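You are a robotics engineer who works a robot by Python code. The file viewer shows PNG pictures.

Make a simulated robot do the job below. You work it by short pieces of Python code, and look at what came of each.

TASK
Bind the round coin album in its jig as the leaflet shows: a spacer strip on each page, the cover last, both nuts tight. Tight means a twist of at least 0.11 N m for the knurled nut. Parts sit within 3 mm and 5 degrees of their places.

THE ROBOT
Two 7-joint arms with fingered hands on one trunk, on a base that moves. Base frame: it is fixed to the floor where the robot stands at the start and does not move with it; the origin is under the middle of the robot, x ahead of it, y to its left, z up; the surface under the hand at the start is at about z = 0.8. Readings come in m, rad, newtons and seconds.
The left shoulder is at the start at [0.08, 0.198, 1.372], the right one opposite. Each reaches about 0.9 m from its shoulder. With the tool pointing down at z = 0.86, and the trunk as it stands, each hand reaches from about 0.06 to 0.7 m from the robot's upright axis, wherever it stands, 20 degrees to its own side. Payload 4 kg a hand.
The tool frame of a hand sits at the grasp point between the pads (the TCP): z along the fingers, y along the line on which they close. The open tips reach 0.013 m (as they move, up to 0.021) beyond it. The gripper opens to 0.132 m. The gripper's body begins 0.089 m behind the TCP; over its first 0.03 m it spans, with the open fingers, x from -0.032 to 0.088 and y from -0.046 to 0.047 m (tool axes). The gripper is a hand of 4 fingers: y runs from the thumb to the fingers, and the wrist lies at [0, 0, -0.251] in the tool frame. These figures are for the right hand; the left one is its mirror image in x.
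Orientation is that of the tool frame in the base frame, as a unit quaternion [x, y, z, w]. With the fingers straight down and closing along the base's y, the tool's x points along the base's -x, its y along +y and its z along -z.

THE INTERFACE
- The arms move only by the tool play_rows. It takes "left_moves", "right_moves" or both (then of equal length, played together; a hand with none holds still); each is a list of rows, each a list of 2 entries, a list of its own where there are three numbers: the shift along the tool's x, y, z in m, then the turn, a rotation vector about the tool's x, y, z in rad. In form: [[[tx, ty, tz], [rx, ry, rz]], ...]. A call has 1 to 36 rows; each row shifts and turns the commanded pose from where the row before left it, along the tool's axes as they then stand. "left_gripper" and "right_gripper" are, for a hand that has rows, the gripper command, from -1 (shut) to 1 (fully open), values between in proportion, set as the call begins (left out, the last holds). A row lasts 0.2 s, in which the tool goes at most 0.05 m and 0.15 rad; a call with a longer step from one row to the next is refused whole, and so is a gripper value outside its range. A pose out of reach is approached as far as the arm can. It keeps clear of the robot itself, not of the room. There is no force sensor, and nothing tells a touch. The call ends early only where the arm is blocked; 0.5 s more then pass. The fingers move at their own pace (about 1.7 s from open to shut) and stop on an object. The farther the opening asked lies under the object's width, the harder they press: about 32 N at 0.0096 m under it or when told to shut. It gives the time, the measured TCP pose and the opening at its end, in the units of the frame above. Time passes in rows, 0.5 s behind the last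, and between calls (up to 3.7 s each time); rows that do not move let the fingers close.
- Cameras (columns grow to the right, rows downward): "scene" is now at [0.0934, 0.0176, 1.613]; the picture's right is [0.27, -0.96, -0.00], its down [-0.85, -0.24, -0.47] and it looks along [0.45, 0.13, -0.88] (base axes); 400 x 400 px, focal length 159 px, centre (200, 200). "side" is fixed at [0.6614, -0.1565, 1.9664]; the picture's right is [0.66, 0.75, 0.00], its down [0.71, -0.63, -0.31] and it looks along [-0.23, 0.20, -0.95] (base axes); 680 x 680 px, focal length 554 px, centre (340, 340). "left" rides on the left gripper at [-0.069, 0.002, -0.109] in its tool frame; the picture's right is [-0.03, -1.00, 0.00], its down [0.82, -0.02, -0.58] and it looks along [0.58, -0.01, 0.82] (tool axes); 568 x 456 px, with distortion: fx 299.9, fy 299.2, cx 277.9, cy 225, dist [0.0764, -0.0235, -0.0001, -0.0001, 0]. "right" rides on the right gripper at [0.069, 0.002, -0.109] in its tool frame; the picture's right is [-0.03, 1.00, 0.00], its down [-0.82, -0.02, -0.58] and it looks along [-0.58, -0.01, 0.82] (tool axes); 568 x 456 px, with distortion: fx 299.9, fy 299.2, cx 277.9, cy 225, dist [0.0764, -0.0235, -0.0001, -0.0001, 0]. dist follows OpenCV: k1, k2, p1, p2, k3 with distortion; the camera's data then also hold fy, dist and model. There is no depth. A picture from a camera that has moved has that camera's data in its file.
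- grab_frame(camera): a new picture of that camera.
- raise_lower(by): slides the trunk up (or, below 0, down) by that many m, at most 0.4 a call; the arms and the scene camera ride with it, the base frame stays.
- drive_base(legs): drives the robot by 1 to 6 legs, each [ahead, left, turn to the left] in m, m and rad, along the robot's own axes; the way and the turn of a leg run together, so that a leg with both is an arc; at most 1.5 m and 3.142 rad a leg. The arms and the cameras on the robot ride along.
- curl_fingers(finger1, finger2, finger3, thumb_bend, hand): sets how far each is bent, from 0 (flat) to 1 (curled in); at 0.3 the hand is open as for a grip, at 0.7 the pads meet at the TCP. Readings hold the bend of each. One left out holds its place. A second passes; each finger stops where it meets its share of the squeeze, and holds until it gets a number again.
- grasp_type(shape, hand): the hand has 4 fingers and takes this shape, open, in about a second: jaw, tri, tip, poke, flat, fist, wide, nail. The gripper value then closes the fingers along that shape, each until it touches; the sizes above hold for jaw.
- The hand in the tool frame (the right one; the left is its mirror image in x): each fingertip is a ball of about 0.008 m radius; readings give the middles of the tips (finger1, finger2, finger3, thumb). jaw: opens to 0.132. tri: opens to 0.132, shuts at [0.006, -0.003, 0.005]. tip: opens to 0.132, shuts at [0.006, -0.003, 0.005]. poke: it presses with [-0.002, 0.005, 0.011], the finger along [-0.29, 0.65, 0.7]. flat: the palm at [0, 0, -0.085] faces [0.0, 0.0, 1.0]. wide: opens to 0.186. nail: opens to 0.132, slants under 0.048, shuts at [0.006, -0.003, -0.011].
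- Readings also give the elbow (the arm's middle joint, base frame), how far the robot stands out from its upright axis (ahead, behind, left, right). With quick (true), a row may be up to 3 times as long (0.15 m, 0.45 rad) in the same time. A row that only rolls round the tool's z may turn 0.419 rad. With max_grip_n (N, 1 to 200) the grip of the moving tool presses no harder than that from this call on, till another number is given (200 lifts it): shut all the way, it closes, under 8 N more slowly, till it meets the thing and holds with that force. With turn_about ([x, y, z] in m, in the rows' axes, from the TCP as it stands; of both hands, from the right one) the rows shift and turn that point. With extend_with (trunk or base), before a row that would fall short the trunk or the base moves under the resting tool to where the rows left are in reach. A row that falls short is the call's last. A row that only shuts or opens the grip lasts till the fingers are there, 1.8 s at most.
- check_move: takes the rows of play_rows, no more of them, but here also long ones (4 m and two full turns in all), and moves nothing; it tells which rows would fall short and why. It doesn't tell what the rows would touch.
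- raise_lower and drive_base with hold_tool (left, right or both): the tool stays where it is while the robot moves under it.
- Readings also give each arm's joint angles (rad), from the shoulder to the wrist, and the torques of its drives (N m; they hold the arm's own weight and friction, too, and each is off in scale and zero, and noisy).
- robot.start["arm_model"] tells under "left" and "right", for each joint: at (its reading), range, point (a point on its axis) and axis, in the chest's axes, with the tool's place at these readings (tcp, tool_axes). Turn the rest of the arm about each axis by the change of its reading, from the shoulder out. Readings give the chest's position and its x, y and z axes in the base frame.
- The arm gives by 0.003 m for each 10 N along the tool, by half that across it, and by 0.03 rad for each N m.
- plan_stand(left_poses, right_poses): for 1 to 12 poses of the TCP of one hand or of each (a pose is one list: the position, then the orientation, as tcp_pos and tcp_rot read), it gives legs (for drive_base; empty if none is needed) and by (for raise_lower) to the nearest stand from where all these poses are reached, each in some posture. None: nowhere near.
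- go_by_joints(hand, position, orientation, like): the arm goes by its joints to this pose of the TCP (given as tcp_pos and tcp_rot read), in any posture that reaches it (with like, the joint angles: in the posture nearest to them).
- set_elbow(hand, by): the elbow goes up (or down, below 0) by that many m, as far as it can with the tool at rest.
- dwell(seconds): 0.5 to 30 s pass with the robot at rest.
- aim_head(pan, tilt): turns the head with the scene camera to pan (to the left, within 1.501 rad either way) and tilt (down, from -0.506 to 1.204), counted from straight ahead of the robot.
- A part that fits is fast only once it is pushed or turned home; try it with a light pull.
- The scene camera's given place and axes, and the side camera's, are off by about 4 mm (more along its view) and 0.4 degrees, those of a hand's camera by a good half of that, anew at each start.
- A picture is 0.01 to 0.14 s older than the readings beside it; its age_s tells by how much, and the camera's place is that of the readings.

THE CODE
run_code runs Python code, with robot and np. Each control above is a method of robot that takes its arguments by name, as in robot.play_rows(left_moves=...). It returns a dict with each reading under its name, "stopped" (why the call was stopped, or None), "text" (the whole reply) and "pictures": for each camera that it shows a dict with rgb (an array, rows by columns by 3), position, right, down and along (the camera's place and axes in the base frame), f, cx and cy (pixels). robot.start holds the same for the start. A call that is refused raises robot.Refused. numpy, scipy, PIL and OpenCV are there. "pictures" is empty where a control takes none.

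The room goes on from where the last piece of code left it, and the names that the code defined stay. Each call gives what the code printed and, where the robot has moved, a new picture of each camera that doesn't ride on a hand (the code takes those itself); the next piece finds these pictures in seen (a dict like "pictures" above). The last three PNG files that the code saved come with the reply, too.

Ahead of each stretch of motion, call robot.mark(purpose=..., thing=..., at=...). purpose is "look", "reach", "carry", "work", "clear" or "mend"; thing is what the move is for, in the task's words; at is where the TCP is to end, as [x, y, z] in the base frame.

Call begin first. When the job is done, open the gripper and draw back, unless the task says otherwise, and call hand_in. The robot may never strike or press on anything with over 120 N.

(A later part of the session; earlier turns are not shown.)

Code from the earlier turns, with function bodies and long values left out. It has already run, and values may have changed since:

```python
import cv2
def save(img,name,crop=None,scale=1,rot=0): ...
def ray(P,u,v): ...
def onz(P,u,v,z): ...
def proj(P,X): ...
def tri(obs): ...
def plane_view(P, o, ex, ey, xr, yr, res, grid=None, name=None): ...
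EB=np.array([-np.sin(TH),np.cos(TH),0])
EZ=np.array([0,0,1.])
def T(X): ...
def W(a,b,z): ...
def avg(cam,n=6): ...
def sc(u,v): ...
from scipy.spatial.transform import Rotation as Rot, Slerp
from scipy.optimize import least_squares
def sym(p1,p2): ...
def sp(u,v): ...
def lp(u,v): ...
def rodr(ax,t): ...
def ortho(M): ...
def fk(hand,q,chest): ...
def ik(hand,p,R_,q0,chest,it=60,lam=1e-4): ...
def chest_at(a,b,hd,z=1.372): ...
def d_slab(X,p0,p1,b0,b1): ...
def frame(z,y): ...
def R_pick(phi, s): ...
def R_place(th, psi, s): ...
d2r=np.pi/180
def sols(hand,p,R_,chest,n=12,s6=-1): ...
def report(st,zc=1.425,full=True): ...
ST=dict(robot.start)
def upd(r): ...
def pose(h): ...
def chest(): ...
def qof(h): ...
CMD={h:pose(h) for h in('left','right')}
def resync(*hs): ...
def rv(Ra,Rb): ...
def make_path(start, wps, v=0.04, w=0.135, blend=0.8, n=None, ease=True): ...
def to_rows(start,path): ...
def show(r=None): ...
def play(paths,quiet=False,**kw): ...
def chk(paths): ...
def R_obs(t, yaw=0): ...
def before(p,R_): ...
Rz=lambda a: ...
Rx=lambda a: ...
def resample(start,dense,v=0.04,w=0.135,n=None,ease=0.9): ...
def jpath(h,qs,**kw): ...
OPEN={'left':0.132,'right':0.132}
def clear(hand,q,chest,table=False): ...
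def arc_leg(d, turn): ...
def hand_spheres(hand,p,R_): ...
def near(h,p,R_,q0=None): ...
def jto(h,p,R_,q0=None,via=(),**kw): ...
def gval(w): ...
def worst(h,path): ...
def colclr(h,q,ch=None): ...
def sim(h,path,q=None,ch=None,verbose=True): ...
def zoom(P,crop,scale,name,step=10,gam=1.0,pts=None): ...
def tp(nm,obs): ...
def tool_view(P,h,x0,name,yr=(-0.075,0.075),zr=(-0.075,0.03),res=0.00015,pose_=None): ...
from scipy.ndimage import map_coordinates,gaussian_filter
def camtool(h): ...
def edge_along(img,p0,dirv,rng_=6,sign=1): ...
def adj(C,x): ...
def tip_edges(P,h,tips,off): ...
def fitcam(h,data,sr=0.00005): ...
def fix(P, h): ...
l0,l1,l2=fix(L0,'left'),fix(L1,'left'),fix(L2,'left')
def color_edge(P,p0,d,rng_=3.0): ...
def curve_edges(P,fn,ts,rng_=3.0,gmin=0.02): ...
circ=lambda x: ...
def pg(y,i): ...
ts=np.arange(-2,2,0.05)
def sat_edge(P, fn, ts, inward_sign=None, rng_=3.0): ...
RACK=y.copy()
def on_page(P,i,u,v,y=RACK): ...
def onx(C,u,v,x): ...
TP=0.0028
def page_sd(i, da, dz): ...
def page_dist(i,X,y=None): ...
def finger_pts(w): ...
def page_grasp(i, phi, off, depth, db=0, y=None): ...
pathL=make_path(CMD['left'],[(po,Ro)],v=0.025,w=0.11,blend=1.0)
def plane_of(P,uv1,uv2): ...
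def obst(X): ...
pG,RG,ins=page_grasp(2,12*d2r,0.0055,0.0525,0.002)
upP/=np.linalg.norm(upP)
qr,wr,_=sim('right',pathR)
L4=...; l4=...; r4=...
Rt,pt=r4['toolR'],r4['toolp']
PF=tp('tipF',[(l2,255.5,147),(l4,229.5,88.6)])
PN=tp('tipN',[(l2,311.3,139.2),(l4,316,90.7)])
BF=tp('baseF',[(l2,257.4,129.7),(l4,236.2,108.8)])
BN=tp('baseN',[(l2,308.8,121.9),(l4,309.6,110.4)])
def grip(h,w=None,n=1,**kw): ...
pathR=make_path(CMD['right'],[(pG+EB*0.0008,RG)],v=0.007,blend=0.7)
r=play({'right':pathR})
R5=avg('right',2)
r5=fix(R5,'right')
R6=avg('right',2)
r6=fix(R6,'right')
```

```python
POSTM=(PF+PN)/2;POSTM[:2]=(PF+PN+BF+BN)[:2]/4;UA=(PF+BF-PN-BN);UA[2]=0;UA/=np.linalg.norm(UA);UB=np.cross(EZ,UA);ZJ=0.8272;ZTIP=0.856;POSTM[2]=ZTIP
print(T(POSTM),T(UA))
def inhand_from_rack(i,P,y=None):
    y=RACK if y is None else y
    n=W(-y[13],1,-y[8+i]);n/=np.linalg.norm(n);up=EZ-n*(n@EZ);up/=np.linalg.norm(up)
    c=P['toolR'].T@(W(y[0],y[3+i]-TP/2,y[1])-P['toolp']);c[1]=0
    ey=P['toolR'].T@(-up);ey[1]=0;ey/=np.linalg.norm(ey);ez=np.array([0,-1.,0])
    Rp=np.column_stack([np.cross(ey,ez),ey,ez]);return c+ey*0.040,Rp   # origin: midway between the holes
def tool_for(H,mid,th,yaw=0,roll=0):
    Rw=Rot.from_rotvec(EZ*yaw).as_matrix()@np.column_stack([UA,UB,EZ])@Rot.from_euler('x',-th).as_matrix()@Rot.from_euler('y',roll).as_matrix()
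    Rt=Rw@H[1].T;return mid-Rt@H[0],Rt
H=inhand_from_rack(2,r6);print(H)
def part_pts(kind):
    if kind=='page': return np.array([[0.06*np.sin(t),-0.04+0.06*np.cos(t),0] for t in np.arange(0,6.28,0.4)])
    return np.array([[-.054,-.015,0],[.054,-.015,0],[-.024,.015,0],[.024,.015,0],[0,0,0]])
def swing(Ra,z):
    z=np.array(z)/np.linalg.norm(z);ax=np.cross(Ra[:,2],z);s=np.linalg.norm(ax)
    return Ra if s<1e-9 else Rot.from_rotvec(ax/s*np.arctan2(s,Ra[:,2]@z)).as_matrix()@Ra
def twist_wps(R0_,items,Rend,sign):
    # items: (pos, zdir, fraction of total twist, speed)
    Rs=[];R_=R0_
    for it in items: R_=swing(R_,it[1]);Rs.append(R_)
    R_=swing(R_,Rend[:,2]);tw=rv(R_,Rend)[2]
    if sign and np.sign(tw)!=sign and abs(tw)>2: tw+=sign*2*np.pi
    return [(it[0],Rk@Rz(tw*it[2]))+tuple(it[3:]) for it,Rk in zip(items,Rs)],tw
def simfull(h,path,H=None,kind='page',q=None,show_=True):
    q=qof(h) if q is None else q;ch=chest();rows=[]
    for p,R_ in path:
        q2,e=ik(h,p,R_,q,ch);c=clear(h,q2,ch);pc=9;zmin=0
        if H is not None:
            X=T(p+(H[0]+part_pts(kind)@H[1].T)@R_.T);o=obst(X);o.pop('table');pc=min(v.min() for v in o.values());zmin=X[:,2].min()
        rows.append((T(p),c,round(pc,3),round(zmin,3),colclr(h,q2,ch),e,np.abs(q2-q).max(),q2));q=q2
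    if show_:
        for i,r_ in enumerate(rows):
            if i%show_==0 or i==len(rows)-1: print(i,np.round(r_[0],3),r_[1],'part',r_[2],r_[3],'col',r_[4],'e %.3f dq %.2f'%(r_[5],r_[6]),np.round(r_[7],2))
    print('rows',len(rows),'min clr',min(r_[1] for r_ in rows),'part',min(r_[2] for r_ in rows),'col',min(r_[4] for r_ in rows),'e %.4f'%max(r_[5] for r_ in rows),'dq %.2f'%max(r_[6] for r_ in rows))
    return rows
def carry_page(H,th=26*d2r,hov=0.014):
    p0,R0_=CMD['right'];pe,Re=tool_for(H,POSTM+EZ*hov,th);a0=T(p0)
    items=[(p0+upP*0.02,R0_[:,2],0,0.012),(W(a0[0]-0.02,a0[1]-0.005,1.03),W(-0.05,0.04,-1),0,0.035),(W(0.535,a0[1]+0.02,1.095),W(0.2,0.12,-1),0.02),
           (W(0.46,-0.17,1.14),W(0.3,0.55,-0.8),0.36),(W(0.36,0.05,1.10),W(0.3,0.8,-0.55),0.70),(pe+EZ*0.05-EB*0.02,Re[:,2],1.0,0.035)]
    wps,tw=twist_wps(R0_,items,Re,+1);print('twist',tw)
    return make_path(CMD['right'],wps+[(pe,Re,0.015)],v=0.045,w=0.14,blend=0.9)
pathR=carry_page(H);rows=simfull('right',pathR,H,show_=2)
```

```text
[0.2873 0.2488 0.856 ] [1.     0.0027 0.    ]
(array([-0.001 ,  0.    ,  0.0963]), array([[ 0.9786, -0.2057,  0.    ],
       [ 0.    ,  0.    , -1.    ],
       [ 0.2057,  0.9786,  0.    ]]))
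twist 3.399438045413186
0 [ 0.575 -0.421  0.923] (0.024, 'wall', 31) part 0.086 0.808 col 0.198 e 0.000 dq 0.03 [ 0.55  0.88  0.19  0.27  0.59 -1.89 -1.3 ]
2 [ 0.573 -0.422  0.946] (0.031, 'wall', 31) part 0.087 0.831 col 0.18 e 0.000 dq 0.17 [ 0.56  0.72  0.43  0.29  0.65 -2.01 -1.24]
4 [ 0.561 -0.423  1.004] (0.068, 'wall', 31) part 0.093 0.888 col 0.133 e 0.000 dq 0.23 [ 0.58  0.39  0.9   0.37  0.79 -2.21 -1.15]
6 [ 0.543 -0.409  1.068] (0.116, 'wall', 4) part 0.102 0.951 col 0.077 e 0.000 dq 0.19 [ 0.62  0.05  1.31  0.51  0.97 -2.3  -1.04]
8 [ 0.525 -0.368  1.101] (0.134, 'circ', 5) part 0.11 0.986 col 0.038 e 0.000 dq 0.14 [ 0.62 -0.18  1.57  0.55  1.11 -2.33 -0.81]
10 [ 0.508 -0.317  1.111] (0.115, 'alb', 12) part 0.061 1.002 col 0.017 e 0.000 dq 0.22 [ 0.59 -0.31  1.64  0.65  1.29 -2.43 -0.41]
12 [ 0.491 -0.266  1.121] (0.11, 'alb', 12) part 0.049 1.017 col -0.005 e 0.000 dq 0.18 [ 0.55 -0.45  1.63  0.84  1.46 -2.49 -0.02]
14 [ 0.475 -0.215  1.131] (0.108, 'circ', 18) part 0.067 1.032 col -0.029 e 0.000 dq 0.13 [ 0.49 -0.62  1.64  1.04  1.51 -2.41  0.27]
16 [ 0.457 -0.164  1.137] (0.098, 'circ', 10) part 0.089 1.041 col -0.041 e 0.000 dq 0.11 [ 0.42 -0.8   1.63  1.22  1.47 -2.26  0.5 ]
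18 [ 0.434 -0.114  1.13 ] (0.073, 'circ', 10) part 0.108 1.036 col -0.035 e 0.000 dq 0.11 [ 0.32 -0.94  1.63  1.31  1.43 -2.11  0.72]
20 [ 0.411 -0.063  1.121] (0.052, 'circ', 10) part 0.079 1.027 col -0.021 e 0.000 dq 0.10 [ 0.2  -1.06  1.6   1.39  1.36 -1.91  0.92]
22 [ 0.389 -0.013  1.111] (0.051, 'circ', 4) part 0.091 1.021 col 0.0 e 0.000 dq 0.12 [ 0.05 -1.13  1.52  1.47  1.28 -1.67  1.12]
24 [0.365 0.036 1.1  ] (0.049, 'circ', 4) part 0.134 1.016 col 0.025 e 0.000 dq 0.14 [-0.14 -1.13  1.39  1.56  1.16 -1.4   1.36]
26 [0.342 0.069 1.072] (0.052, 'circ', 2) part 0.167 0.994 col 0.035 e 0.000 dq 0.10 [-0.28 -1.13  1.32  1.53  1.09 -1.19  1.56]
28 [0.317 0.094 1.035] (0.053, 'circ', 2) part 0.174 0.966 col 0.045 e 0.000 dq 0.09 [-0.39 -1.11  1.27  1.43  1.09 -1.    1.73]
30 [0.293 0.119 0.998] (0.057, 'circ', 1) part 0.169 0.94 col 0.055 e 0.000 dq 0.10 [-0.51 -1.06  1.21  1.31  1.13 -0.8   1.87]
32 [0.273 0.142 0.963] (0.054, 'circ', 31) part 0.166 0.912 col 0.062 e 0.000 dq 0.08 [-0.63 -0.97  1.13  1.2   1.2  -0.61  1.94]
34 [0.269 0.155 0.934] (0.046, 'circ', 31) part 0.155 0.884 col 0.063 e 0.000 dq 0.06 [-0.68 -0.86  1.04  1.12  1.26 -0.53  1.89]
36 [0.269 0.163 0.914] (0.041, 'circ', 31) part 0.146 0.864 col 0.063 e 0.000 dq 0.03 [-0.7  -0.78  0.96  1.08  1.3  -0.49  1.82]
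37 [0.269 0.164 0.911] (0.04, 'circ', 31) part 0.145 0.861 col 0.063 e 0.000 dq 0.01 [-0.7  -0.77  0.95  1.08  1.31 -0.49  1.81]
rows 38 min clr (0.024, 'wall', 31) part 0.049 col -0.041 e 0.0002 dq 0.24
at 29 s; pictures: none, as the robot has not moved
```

```python
def wr2(w_,d):
    d=np.array(d,float);d/=np.linalg.norm(d);return W(*(np.array(w_)+0.251*d)),W(*d)
def carry_page(H,th=26*d2r,hov=0.014):
    p0,R0_=CMD['right'];pe,Re=tool_for(H,POSTM+EZ*hov,th);a0=T(p0)
    items=[(p0+upP*0.02,R0_[:,2],0,0.012),(W(a0[0]-0.025,a0[1]-0.005,1.02),W(-0.1,0.04,-1),0,0.04),(W(0.505,a0[1]+0.02,1.075),W(-0.02,0.1,-1),0.03),
           wr2((0.47,-0.27,1.30),(-0.03,0.3,-0.95))+(0.22,),wr2((0.42,-0.15,1.25),(0.05,0.55,-0.82))+(0.45,),wr2((0.28,-0.07,1.18),(0.2,0.8,-0.55))+(0.75,),(pe+EZ*0.05-EB*0.005,Re[:,2],1.0,0.035)]
    wps,tw=twist_wps(R0_,items,Re,+1)
    return make_path(CMD['right'],wps+[(pe,Re,0.015)],v=0.045,w=0.143,blend=0.9)
pathR=carry_page(H);rows=simfull('right',pathR,H,show_=2)
```

```text
0 [ 0.575 -0.421  0.923] (0.024, 'wall', 31) part 0.086 0.808 col 0.198 e 0.000 dq 0.03 [ 0.55  0.88  0.19  0.27  0.59 -1.89 -1.3 ]
2 [ 0.572 -0.422  0.947] (0.032, 'wall', 31) part 0.088 0.833 col 0.178 e 0.000 dq 0.18 [ 0.56  0.71  0.45  0.29  0.65 -2.02 -1.24]
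4 [ 0.549 -0.421  1.012] (0.075, 'wall', 31) part 0.106 0.896 col 0.125 e 0.000 dq 0.27 [ 0.58  0.35  0.98  0.36  0.83 -2.26 -1.1 ]
6 [ 0.509 -0.388  1.065] (0.123, 'circ', 5) part 0.115 0.949 col 0.068 e 0.000 dq 0.22 [ 0.59 -0.01  1.45  0.38  1.03 -2.44 -0.85]
8 [ 0.486 -0.309  1.069] (0.104, 'alb', 13) part 0.073 0.954 col 0.027 e 0.000 dq 0.24 [ 0.49 -0.25  1.63  0.46  1.16 -2.49 -0.43]
10 [ 0.469 -0.223  1.063] (0.087, 'circ', 18) part 0.051 0.95 col 0.003 e 0.000 dq 0.20 [ 0.35 -0.42  1.63  0.66  1.28 -2.5   0.01]
12 [ 0.455 -0.15   1.056] (0.07, 'circ', 18) part 0.064 0.947 col -0.005 e 0.000 dq 0.14 [ 0.22 -0.53  1.64  0.75  1.29 -2.38  0.32]
14 [ 0.445 -0.084  1.049] (0.057, 'circ', 18) part 0.075 0.943 col -0.002 e 0.000 dq 0.11 [ 0.11 -0.62  1.63  0.8   1.25 -2.17  0.56]
16 [ 0.432 -0.021  1.043] (0.05, 'circ', 11) part 0.089 0.94 col 0.009 e 0.000 dq 0.12 [-0.01 -0.7   1.62  0.86  1.19 -1.94  0.78]
18 [0.408 0.024 1.042] (0.046, 'circ', 4) part 0.114 0.943 col 0.02 e 0.000 dq 0.10 [-0.1  -0.81  1.62  0.92  1.17 -1.74  0.99]
20 [0.38  0.064 1.041] (0.04, 'circ', 2) part 0.142 0.948 col 0.034 e 0.000 dq 0.12 [-0.2  -0.94  1.62  0.99  1.15 -1.51  1.17]
22 [0.352 0.103 1.041] (0.048, 'circ', 2) part 0.163 0.955 col 0.053 e 0.000 dq 0.15 [-0.34 -1.05  1.6   1.07  1.09 -1.23  1.37]
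24 [0.326 0.133 1.032] (0.066, 'circ', 31) part 0.177 0.956 col 0.053 e 0.000 dq 0.13 [-0.48 -1.11  1.57  1.08  1.02 -0.95  1.57]
26 [0.304 0.144 1.007] (0.056, 'circ', 31) part 0.175 0.941 col 0.055 e 0.000 dq 0.08 [-0.55 -1.11  1.52  1.02  1.09 -0.78  1.7 ]
28 [0.283 0.153 0.979] (0.057, 'circ', 31) part 0.171 0.923 col 0.059 e 0.000 dq 0.08 [-0.63 -1.08  1.44  0.96  1.2  -0.62  1.79]
30 [0.27 0.16 0.95] (0.055, 'circ', 31) part 0.163 0.9 col 0.062 e 0.000 dq 0.06 [-0.69 -1.    1.33  0.92  1.33 -0.5   1.78]
32 [0.269 0.163 0.922] (0.045, 'circ', 31) part 0.15 0.872 col 0.062 e 0.000 dq 0.06 [-0.7  -0.89  1.19  0.9   1.41 -0.47  1.69]
34 [0.269 0.164 0.911] (0.04, 'circ', 31) part 0.145 0.861 col 0.062 e 0.000 dq 0.01 [-0.7  -0.85  1.14  0.9   1.45 -0.46  1.65]
rows 35 min clr (0.024, 'wall', 31) part 0.049 col -0.005 e 0.0002 dq 0.27
at 29 s; pictures: none, as the robot has not moved
```

```python
def carry_page(H,th=26*d2r,hov=0.014):
    p0,R0_=CMD['right'];pe,Re=tool_for(H,POSTM+EZ*hov,th);a0=T(p0)
    items=[(p0+upP*0.02,R0_[:,2],0,0.012),(W(a0[0]-0.028,a0[1]-0.005,1.02),W(-0.13,0.04,-1),0,0.04),(W(0.505,a0[1]+0.02,1.068),W(-0.1,0.1,-1),0.03),
           wr2((0.51,-0.27,1.285),(-0.17,0.3,-0.95))+(0.22,),wr2((0.455,-0.13,1.235),(-0.08,0.52,-0.84))+(0.45,),wr2((0.31,-0.055,1.17),(0.12,0.78,-0.6))+(0.75,),(pe+EZ*0.05-EB*0.005,Re[:,2],1.0,0.035)]
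    wps,tw=twist_wps(R0_,items,Re,+1)
    return make_path(CMD['right'],wps+[(pe,Re,0.015)],v=0.045,w=0.143,blend=0.9)
pathR=carry_page(H);rows=simfull('right',pathR,H,show_=3)
print(np.linalg.norm(np.array(to_rows(CMD['right'],pathR)),axis=2).max(0))
r=chk({'right':pathR})
```

```text
0 [ 0.575 -0.421  0.923] (0.024, 'wall', 31) part 0.086 0.808 col 0.198 e 0.000 dq 0.03 [ 0.55  0.88  0.19  0.27  0.59 -1.89 -1.3 ]
3 [ 0.563 -0.423  0.974] (0.045, 'wall', 31) part 0.096 0.859 col 0.158 e 0.000 dq 0.25 [ 0.57  0.56  0.68  0.3   0.72 -2.14 -1.18]
6 [ 0.51  -0.389  1.058] (0.113, 'wall', 31) part 0.114 0.943 col 0.085 e 0.000 dq 0.21 [ 0.58  0.1   1.39  0.29  1.02 -2.46 -0.83]
9 [ 0.481 -0.267  1.056] (0.083, 'alb', 13) part 0.05 0.943 col 0.042 e 0.000 dq 0.26 [ 0.4  -0.16  1.63  0.28  1.21 -2.52 -0.21]
12 [ 0.46  -0.148  1.043] (0.079, 'circ', 18) part 0.063 0.933 col 0.018 e 0.000 dq 0.15 [ 0.21 -0.34  1.64  0.44  1.31 -2.42  0.33]
15 [ 0.441 -0.04   1.028] (0.066, 'circ', 11) part 0.081 0.922 col 0.014 e 0.000 dq 0.12 [ 0.02 -0.48  1.64  0.54  1.24 -2.1   0.69]
18 [0.411 0.038 1.021] (0.061, 'circ', 4) part 0.113 0.922 col 0.021 e 0.000 dq 0.10 [-0.13 -0.64  1.64  0.65  1.21 -1.8   1.01]
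21 [0.372 0.096 1.019] (0.044, 'circ', 2) part 0.143 0.93 col 0.041 e 0.000 dq 0.13 [-0.27 -0.84  1.64  0.79  1.16 -1.44  1.29]
24 [0.333 0.142 1.011] (0.05, 'circ', 31) part 0.164 0.934 col 0.062 e 0.000 dq 0.12 [-0.46 -1.    1.62  0.86  1.08 -1.03  1.57]
27 [0.296 0.153 0.983] (0.045, 'circ', 31) part 0.166 0.922 col 0.057 e 0.000 dq 0.10 [-0.57 -1.07  1.54  0.86  1.21 -0.74  1.71]
30 [0.27  0.16  0.949] (0.054, 'circ', 31) part 0.163 0.899 col 0.062 e 0.000 dq 0.06 [-0.69 -1.02  1.39  0.85  1.39 -0.49  1.72]
33 [0.269 0.164 0.914] (0.041, 'circ', 31) part 0.146 0.864 col 0.062 e 0.000 dq 0.04 [-0.7  -0.88  1.22  0.83  1.49 -0.46  1.6 ]
34 [0.269 0.164 0.911] (0.04, 'circ', 31) part 0.145 0.861 col 0.062 e 0.000 dq 0.01 [-0.7  -0.87  1.2   0.83  1.5  -0.46  1.59]
rows 35 min clr (0.024, 'wall', 31) part 0.049 col 0.013 e 0.0002 dq 0.26
[0.044  0.1393]
every row is in reach
right fingertips at the last pose, as now bent (base frame): [[0.133, 0.301, 0.905], [0.101, 0.285, 0.903], [0.098, 0.289, 0.913], [0.13, 0.305, 0.917]]
at 29 s; pictures: scene, side
```

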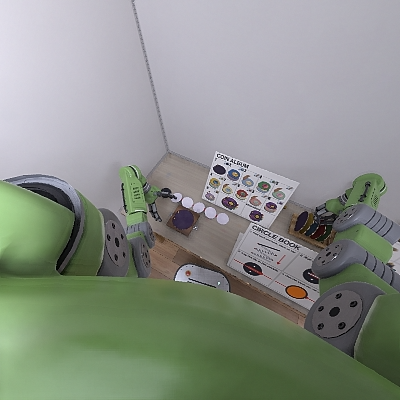

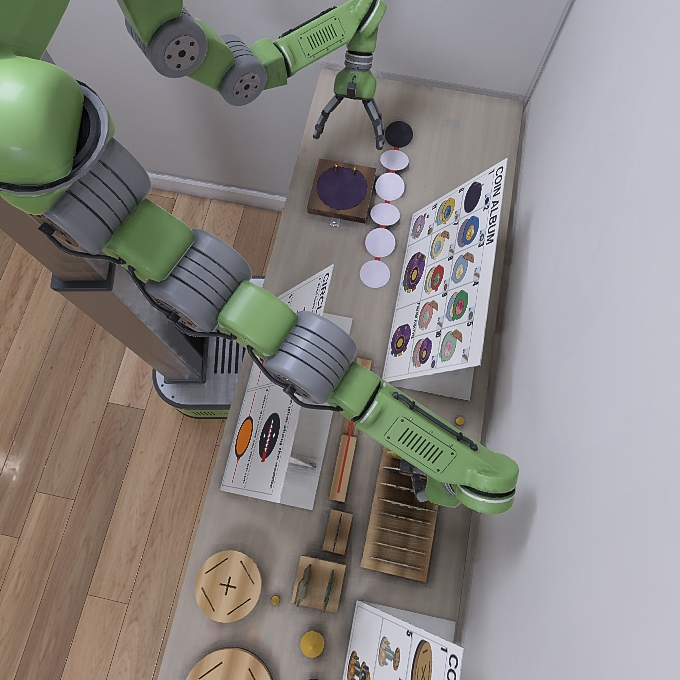

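```python
def rackclr(path,H,others,kind='page'):
    pts=np.array([[0.06*np.sin(t),-0.04+min(0.055,0.06*np.cos(t)),0] for t in np.arange(0,6.28,0.1)]) if kind=='page' else np.array([[x,y_,0] for x in np.linspace(-.054,.054,11) for y_ in(-.015,0,.015)])
    out=9;prev=CMD['right']
    for p,R_ in path[:14]:
        for s in(.25,.5,.75,1):
            pp=prev[0]+(p-prev[0])*s;RR=prev[1]@Rot.from_rotvec(rv(prev[1],R_)*s).as_matrix()
            X=pp+(H[0]+pts@H[1].T)@RR.T
            for i in others: out=min(out,page_dist(i,X).min())
        prev=(p,R_)
    return round(out,4)
pathR=carry_page(H,hov=0.033);rows=simfull('right',pathR,H,show_=0);rc=rackclr(pathR,H,[0,1,3,4]);print(rc)
if rc>0.009:
    robot.mark(purpose='carry',thing='blue page',at=[float(x) for x in tool_for(H,POSTM-EZ*0.01,26*d2r)[0]])
    r=play({'right':pathR})
    L5=avg('left',3);R7=avg('right',3);l5=fix(L5,'left');r7=fix(R7,'right')
    save(L5['rgb'],'a.png',None,2);save(R7['rgb'],'b.png',None,2)
```

```text
rows 35 min clr (0.024, 'wall', 31) part 0.049 col 0.013 e 0.0002 dq 0.26
0.0017
at 29 s; pictures: none, as the robot has not moved
```

```python
def carry_page(H,th=26*d2r,hov=0.014):
    p0,R0_=CMD['right'];pe,Re=tool_for(H,POSTM+EZ*hov,th);a0=T(p0)
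    items=[(p0+upP*0.02,R0_[:,2],0,0.012),(W(a0[0]-0.028,a0[1]-0.005,1.0),W(-0.15,0.04,-1),0,0.04),(W(0.495,a0[1]-0.004,1.072),W(-0.12,0.04,-1),0.0),
           wr2((0.51,-0.27,1.292),(-0.17,0.3,-0.95))+(0.22,),wr2((0.455,-0.13,1.235),(-0.08,0.52,-0.84))+(0.45,),wr2((0.31,-0.055,1.17),(0.12,0.78,-0.6))+(0.75,),(pe+EZ*0.04-EB*0.005,Re[:,2],1.0,0.035)]
    wps,tw=twist_wps(R0_,items,Re,+1)
    return make_path(CMD['right'],wps+[(pe,Re,0.02)],v=0.045,w=0.143,blend=0.9)
pathR=carry_page(H,hov=0.033);rows=simfull('right',pathR,H,show_=0);rc=rackclr(pathR,H,[0,1,3,4]);print(rc)
r=chk({'right':pathR})
if rc>0.009 and r['text'].startswith('every'):
    robot.mark(purpose='carry',thing='blue page',at=[float(x) for x in tool_for(H,POSTM-EZ*0.01,26*d2r)[0]])
    r=play({'right':pathR})
    L5=avg('left',3);R7=avg('right',3);l5=fix(L5,'left');r7=fix(R7,'right')
    save(L5['rgb'],'a.png',None,2);save(R7['rgb'],'b.png',None,2)
```

```text
rows 34 min clr (0.024, 'wall', 31) part 0.053 col 0.013 e 0.0002 dq 0.27
0.0173
every row is in reach
right fingertips at the last pose, as now bent (base frame): [[0.134, 0.301, 0.924], [0.101, 0.285, 0.921], [0.098, 0.29, 0.932], [0.13, 0.306, 0.935]]
left tab [0.2833 0.3107 0.8812] err mm [-2.   0.3 -0.5] mrad [-1. -0.  1.] w 0.1323 q [0.6  0.02 0.46 1.1  2.47 2.66 1.32] clr (0.078, 'wallL', 31)
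right tab [0.2689 0.1638 0.9315] err mm [ 0.2 -0.   1.1] mrad [-4. -5. -4.] w 0.0008 q [-0.69 -0.91  1.2   0.96  1.32 -0.51  1.8 ] clr (0.048, 'circ', 31)
t 37.4 chest [-0.0424 -0.0587  1.4234]
at 37 s; pictures: scene, side, a.png, b.png
```

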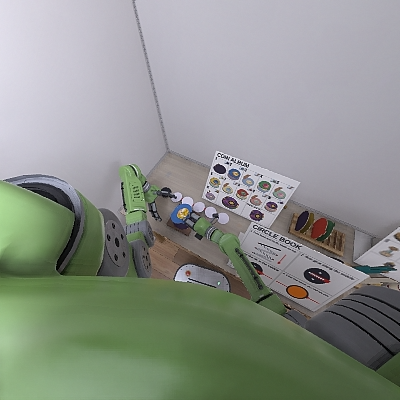

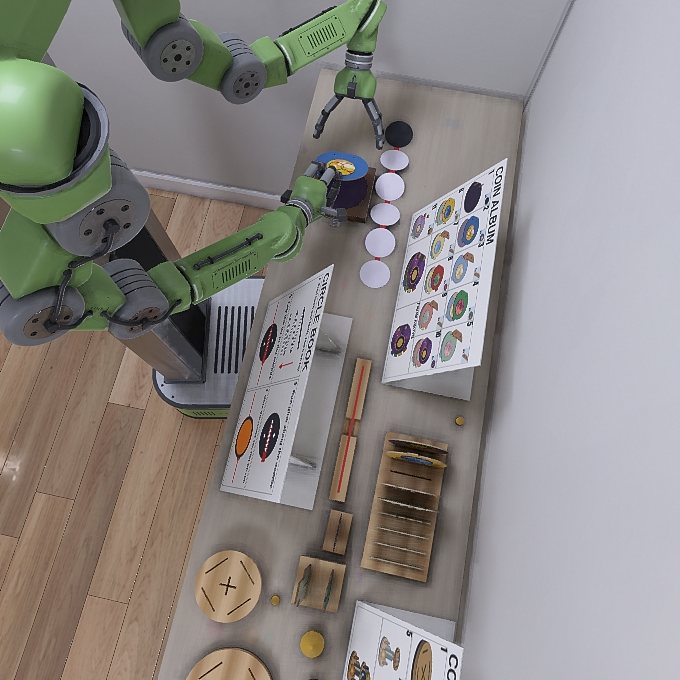

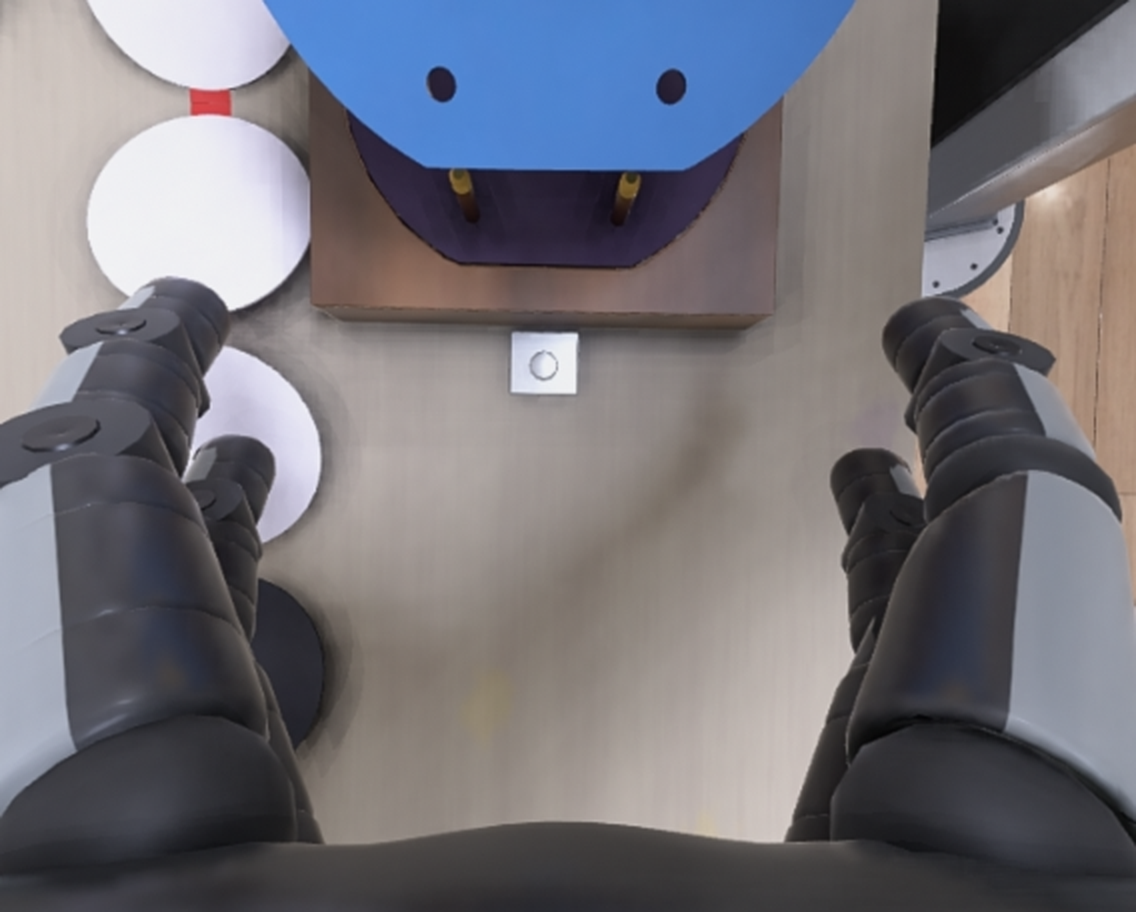

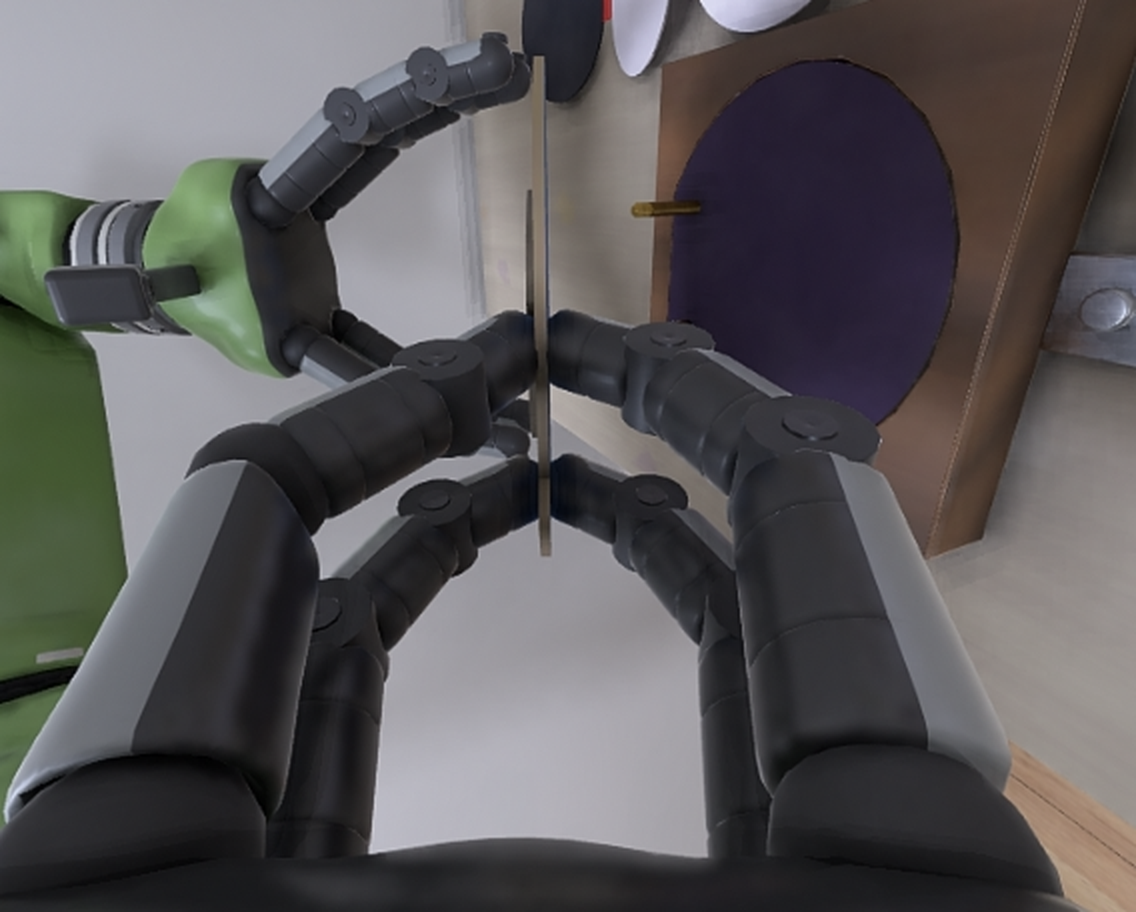

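```python
def fit_ellipse(P,c0,r0,n=48,rng_=3):
    c=np.array(c0,float);rad=np.full(n,float(r0));an=np.arange(n)*2*np.pi/n
    for it in range(3):
        pts=[]
        for a,r_ in zip(an,rad):
            d=np.array([np.cos(a),np.sin(a)]);p_,g,ok=color_edge(P,c+d*r_,d,rng_)
            if ok: pts.append(p_)
        pts=np.array(pts,np.float32);(cx,cy),(w_,h_),ang=cv2.fitEllipse(pts);c=np.array([cx,cy])
        aa=an-ang*d2r;rad=1/np.sqrt((np.cos(aa)/(w_/2))**2+(np.sin(aa)/(h_/2))**2)
    return c,(w_,h_,ang),pts
cF,eF,pF=fit_ellipse(l5,(220.3,42),8);cN,eN,pN=fit_ellipse(l5,(335.2,43),8);print(cF,eF,cN,eN)
zoom(L5,(200,25,350,120),9,'a.png',gam=0.6,pts=np.vstack([pF,pN,proj(l5,PF),proj(l5,PN),proj(l5,BF),proj(l5,BN)]))
def part_pose(P,H): return P['toolp']+P['toolR']@H[0],P['toolR']@H[1]
o_,Rw=part_pose(r7,H)
zoom(R7,(240,15,370,180),7,'b.png',gam=0.6,pts=[proj(r7,PF),proj(r7,BF)]+[proj(r7,o_+Rw@[0.06*np.sin(t),-0.04+0.06*np.cos(t),z_]) for t in np.arange(0,6.28,0.15) for z_ in(-.00125,.00125)])
print('pred holes',proj(l5,o_+Rw@[0.022,0,0]),proj(l5,o_+Rw@[-0.022,0,0]))
```

```text
[220.3108  41.6741] (13.807368278503418, 17.984756469726562, 161.96255493164062) [335.1887  42.9585] (14.569188117980957, 17.70728302001953, 18.053876876831055)
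pred holes [214.6338  50.2197] [327.5965  52.4908]
at 37 s; pictures: a.png, b.png
```

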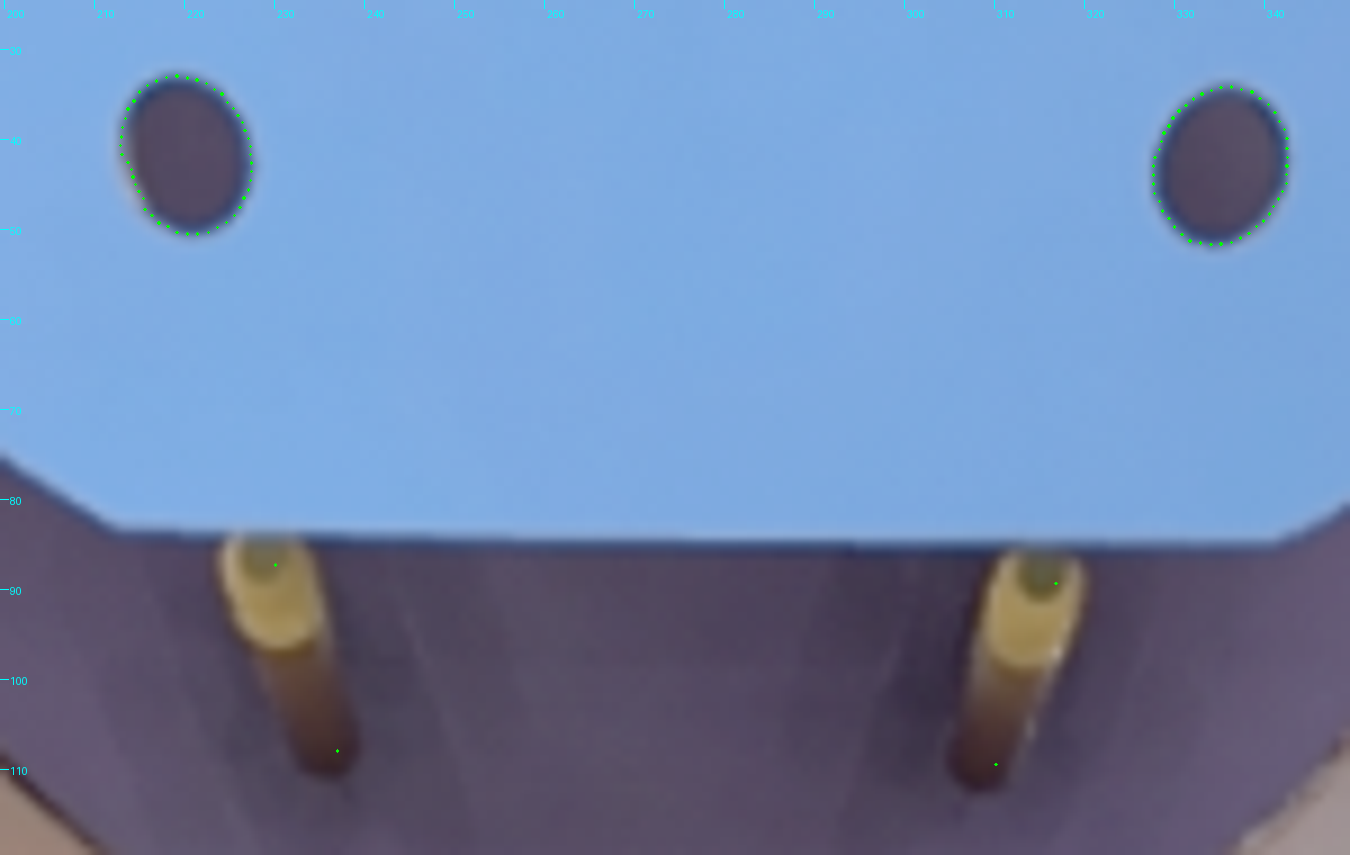

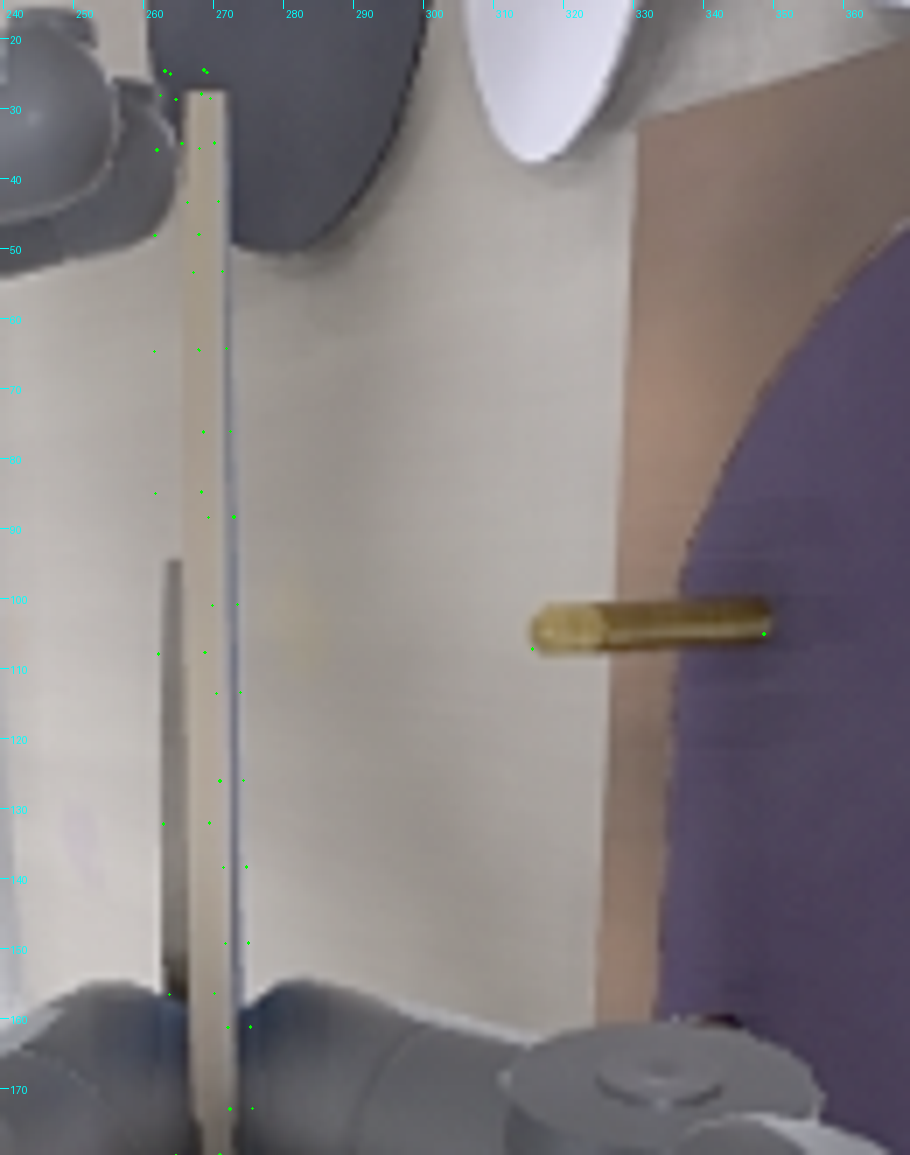

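```python
REFL=l4
refpts=[((156.3,153.5),ZJ),((387.3,158.7),ZJ),((256.5,198.5),0.806),((289.3,199.5),0.806),((272.3,184.3),0.809),((371.5,167.3),0.804)]
REF3=np.array([onz(l4,u,v,z) for (u,v),z in refpts])
def gray(P): return gaussian_filter((P['rgb'].astype(np.float32)).mean(2),0.7)
def match(g0,g1,c,half=7,guess=(0,0)):
    yy,xx=np.mgrid[-half:half+1,-half:half+1].astype(float)
    t=map_coordinates(g0,[yy+c[1],xx+c[0]],order=1);t=(t-t.mean())/t.std()
    def f(d):
        s=map_coordinates(g1,[yy+c[1]+d[1],xx+c[0]+d[0]],order=1);return ((s-s.mean())/s.std()-t).ravel()
    best=min(((np.sum(f((guess[0]+i,guess[1]+j))**2),(guess[0]+i,guess[1]+j)) for i in range(-5,6) for j in range(-5,6)))
    s=least_squares(f,np.array(best[1],float)+0.01,diff_step=None,x_scale=1);return s.x,1-np.mean(s.fun**2)/2
def register(P,verbose=True):
    g0,g1=gray(REFL),gray(P);obs=[]
    for (c,z),X in zip(refpts,REF3):
        gs=np.round(proj(P,X)-np.array(c)).astype(int);d,ncc=match(g0,g1,c,7,tuple(gs))
        if ncc>0.9: obs.append((X,np.array(c)+d))
    def f(x): 
        D=adj(P,x);return np.r_[np.concatenate([(proj(D,X)-uv)/0.15 for X,uv in obs]),x[:3]/0.0007,x[3:]/0.0015]
    s=least_squares(f,np.zeros(6),loss='soft_l1');D=adj(P,s.x)
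    if verbose: print('reg',len(obs),'pts',np.round(s.x*1000,2),'res px',np.round(np.abs(s.fun[:-6]).max()*.15,2))
    return D
def holes3d(P,cF,cN,nrm,sp=0.0439):
    dF,dN=ray(P,*cF),ray(P,*cN);k=(dF@nrm)/(dN@nrm);tF=sp/np.linalg.norm(dF-k*dN)
    return P['position']+tF*dF,P['position']+k*tF*dN
l5r=register(l5);print(proj(l5r,PF),proj(l5r,PN),proj(l5r,BF),proj(l5r,BN))
nrm=(r7['toolR']@H[1])[:,2];hF,hN=holes3d(l5r,cF,cN,nrm)
print('holes - tips mm',1000*T(hF-PF),1000*T(hN-PN),'plane offset mm',1000*((hF+hN)/2-o_)@nrm)
for th in(20,22,24,26):
    pe,Re=tool_for(H,POSTM-EZ*0.005,th*d2r);q,e=near('right',pe,Re);print(th,clear('right',q,chest(),True),np.round(q,2))
```

```text
reg 6 pts [-0.9  -0.09 -0.52 -0.05  0.91 -0.64] res px 0.38
[228.0583  85.6392] [315.1674  87.6799] [235.2822 106.5832] [308.7344 108.0747]
holes - tips mm [-2.5359 -0.8311 35.6557] [-2.6542 -1.4196 35.534 ] plane offset mm 0.5997315804823606
20 (0.012, 'circ', 31) [-0.65 -0.63  0.74  1.05  1.78 -0.54  1.37]
22 (0.018, 'circ', 31) [-0.67 -0.68  0.82  1.02  1.68 -0.51  1.46]
24 (0.025, 'circ', 31) [-0.68 -0.72  0.92  0.99  1.57 -0.49  1.55]
26 (0.032, 'circ', 31) [-0.69 -0.77  1.01  0.94  1.46 -0.48  1.64]
at 37 s; pictures: none, as the robot has not moved
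```

```python
def H_from(hF,hN,nrm,tool):
    ex=(hF-hN)/np.linalg.norm(hF-hN);ez=nrm-ex*(nrm@ex);ez/=np.linalg.norm(ez);Rw=np.column_stack([ex,np.cross(ez,ex),ez])
    return tool[1].T@((hF+hN)/2-tool[0]),tool[1].T@Rw
def measure(Hc,name='a.png',r0=None,which=(0,1),sn=1,guess=None):
    Lp=register(fix(avg('left',3),'left'));Rp=fix(avg('right',2),'right')
    o=CMD['right'][0]+CMD['right'][1]@Hc[0];Rw=CMD['right'][1]@Hc[1];cs=[];allp=[]
    for k,s in enumerate((1,-1)):
        X=o+Rw@[s*0.022,0,0];c0=proj(Lp,X) if guess is None else np.array(guess[k],float);rr_=r0 or 0.0029/np.linalg.norm(X-Lp['position'])*330
        c,e,pts=fit_ellipse(Lp,c0,rr_,rng_=3);cs.append(c);allp.append(pts);print('hole',np.round(c,2),np.round(e,1),'pred',np.round(c0,1))
    nrm=Rp['toolR'][:,1]*np.sign(Rp['toolR'][:,1]@Rw[:,2])
    hF,hN=holes3d(Lp,cs[0],cs[1],nrm)
    print('holes - tips mm',np.round(1000*T(hF-PF),2),np.round(1000*T(hN-PN),2),'off tool plane mm %.2f'%(1000*((hF+hN)/2-Rp['toolp'])@nrm))
    zoom(Lp,(195,30,355,150),8,name,gam=0.6,pts=np.vstack(allp+[proj(Lp,PF),proj(Lp,PN)]))
    return H_from(hF,hN,nrm,CMD['right']),Lp,Rp,(hF,hN)
Hc=H_from(hF,hN,nrm,CMD['right']);TH_P=23*d2r
pe,Re=tool_for(Hc,POSTM+EZ*0.005,TH_P)
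pathR=make_path(CMD['right'],[(pe,Re)],v=0.008,w=0.03,blend=0.8);rows=simfull('right',pathR,Hc,show_=0)
r=play({'right':pathR})
Lp=register(fix(avg('left',3),'left'));Rp=fix(avg('right',2),'right')
o=CMD['right'][0]+CMD['right'][1]@Hc[0];Rw=CMD['right'][1]@Hc[1]
zoom(Lp,(195,30,355,150),8,'a.png',gam=0.6,pts=[proj(Lp,PF),proj(Lp,PN)]+[proj(Lp,o+Rw@[s*0.022+0.003*np.cos(t),0.003*np.sin(t),0]) for s in(1,-1) for t in np.arange(0,6.28,.4)])
zoom(Rp,(200,15,370,180),6,'b.png',gam=0.6,pts=[proj(Rp,PF),proj(Rp,BF)])
```

```text
rows 7 min clr (0.027, 'circ', 31) part 0.14 col 0.061 e 0.0002 dq 0.06
left tab [0.2833 0.3107 0.8812] err mm [-2.   0.3 -0.5] mrad [-1. -0.  1.] w 0.1323 q [0.6  0.02 0.46 1.1  2.47 2.66 1.32] clr (0.078, 'wallL', 31)
right tab [0.2705 0.1622 0.8962] err mm [ 0.4 -0.8  0.9] mrad [-1. -2. -3.] w 0.0008 q [-0.68 -0.73  0.91  1.01  1.58 -0.48  1.54] clr (0.027, 'circ', 31)
t 39.2 chest [-0.0423 -0.0587  1.4234]
reg 6 pts [-0.86 -0.05 -0.66 -0.11  1.01 -0.28] res px 0.96
at 39 s; pictures: scene, side, a.png, b.png
```

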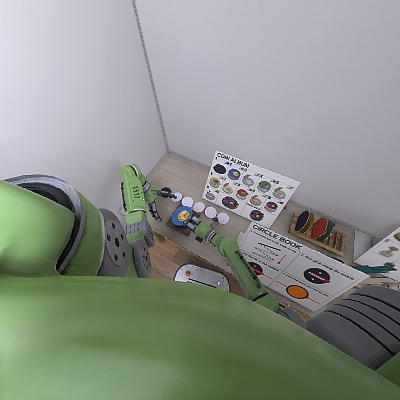

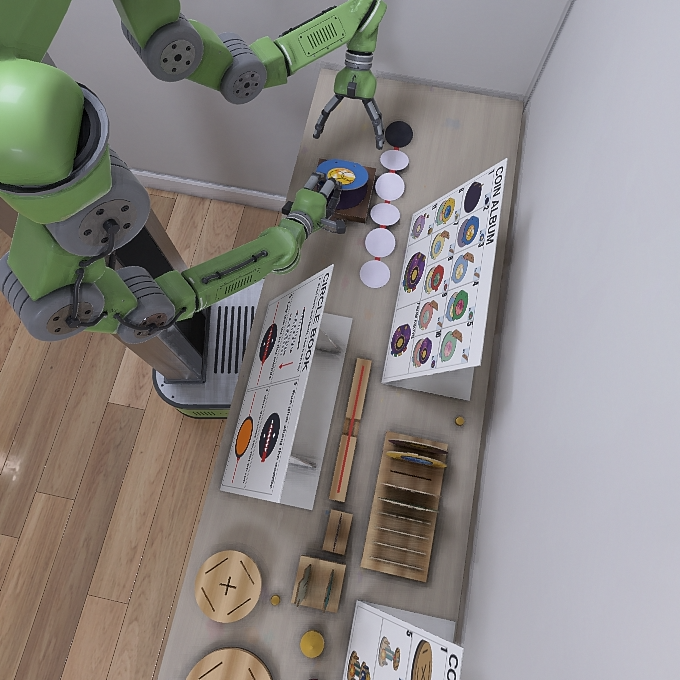

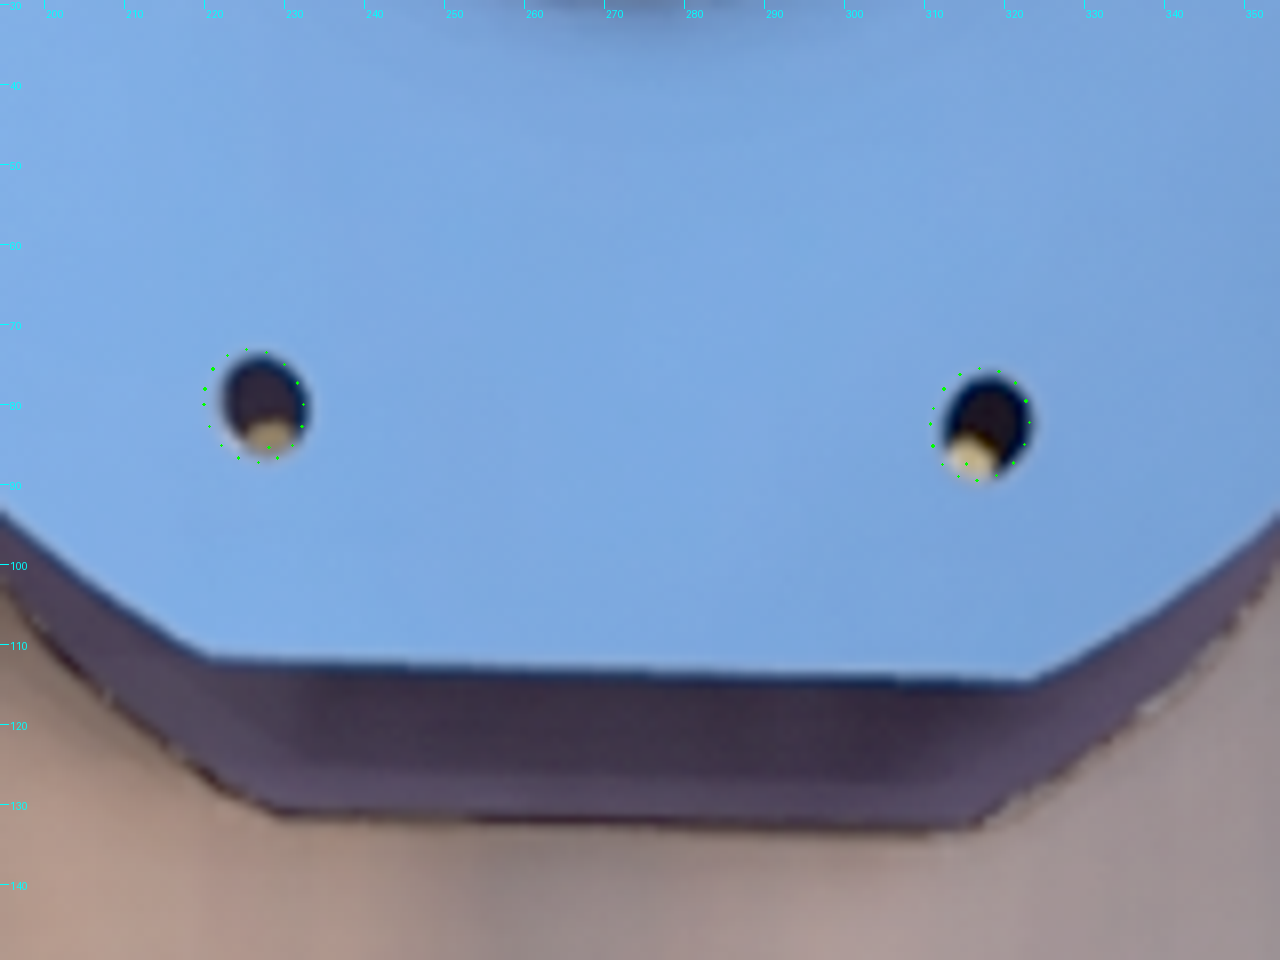

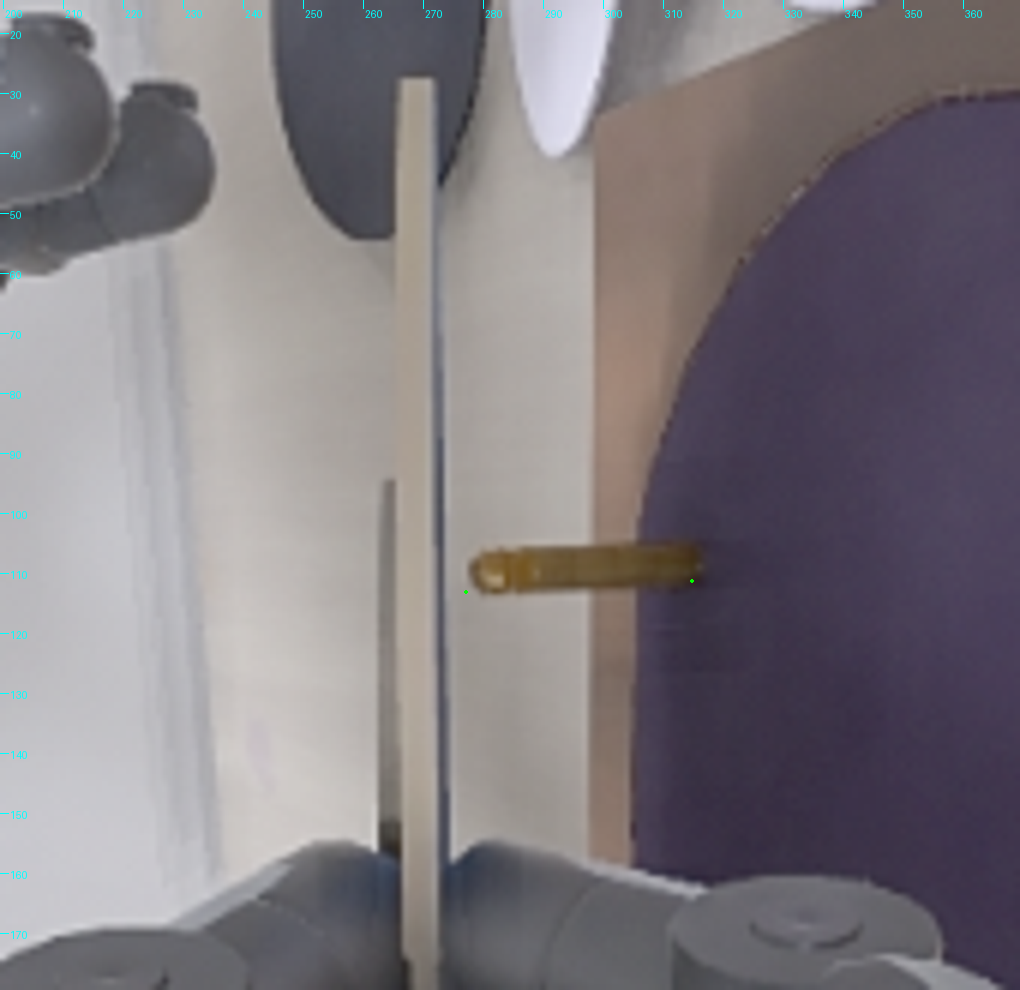

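```python
Hc,Lp,Rp,hh=measure(Hc)
pe,Re=tool_for(Hc,POSTM-EZ*0.0055,TH_P)
pathR=make_path(CMD['right'],[(pe+EZ*0.008,Re),(pe,Re)],v=0.003,w=0.03,blend=0.6)
r=play({'right':pathR})
def look(tag='',lc=(195,30,355,150),rc=(200,15,370,180)):
    Lp=register(fix(avg('left',3),'left'));Rp=fix(avg('right',2),'right')
    zoom(Lp,lc,int(1280/(lc[2]-lc[0])),'a.png',gam=0.6,pts=[proj(Lp,PF),proj(Lp,PN)]);zoom(Rp,rc,int(1020/(rc[2]-rc[0])),'b.png',gam=0.6)
    return Lp,Rp
Lp,Rp=look()
```

```text
reg 6 pts [-0.87 -0.05 -0.69 -0.1   0.99 -0.31] res px 0.95
hole [227.71  80.23] [ 10.5  12.8 159.9] pred [226.2  80.3]
hole [318.25  82.12] [ 10.6  11.4 139.3] pred [317.   82.6]
holes - tips mm [-0.62 -0.16  5.26] [-0.74 -0.47  4.84] off tool plane mm 1.03
left tab [0.2832 0.3108 0.8812] err mm [-2.1  0.4 -0.5] mrad [-1. -0.  1.] w 0.1323 q [0.6  0.02 0.46 1.1  2.47 2.66 1.32] clr (0.078, 'wallL', 31)
right tab [0.2703 0.1634 0.8854] err mm [-0.1  0.2  0.8] mrad [2. 0. 0.] w 0.0008 q [-0.69 -0.68  0.84  1.02  1.64 -0.47  1.48] clr (0.024, 'circ', 31)
t 40.9 chest [-0.0423 -0.0585  1.4234]
reg 6 pts [-0.89 -0.04 -0.81 -0.05  1.22 -0.06] res px 0.88
at 41 s; pictures: scene, side, a.png, b.png
```

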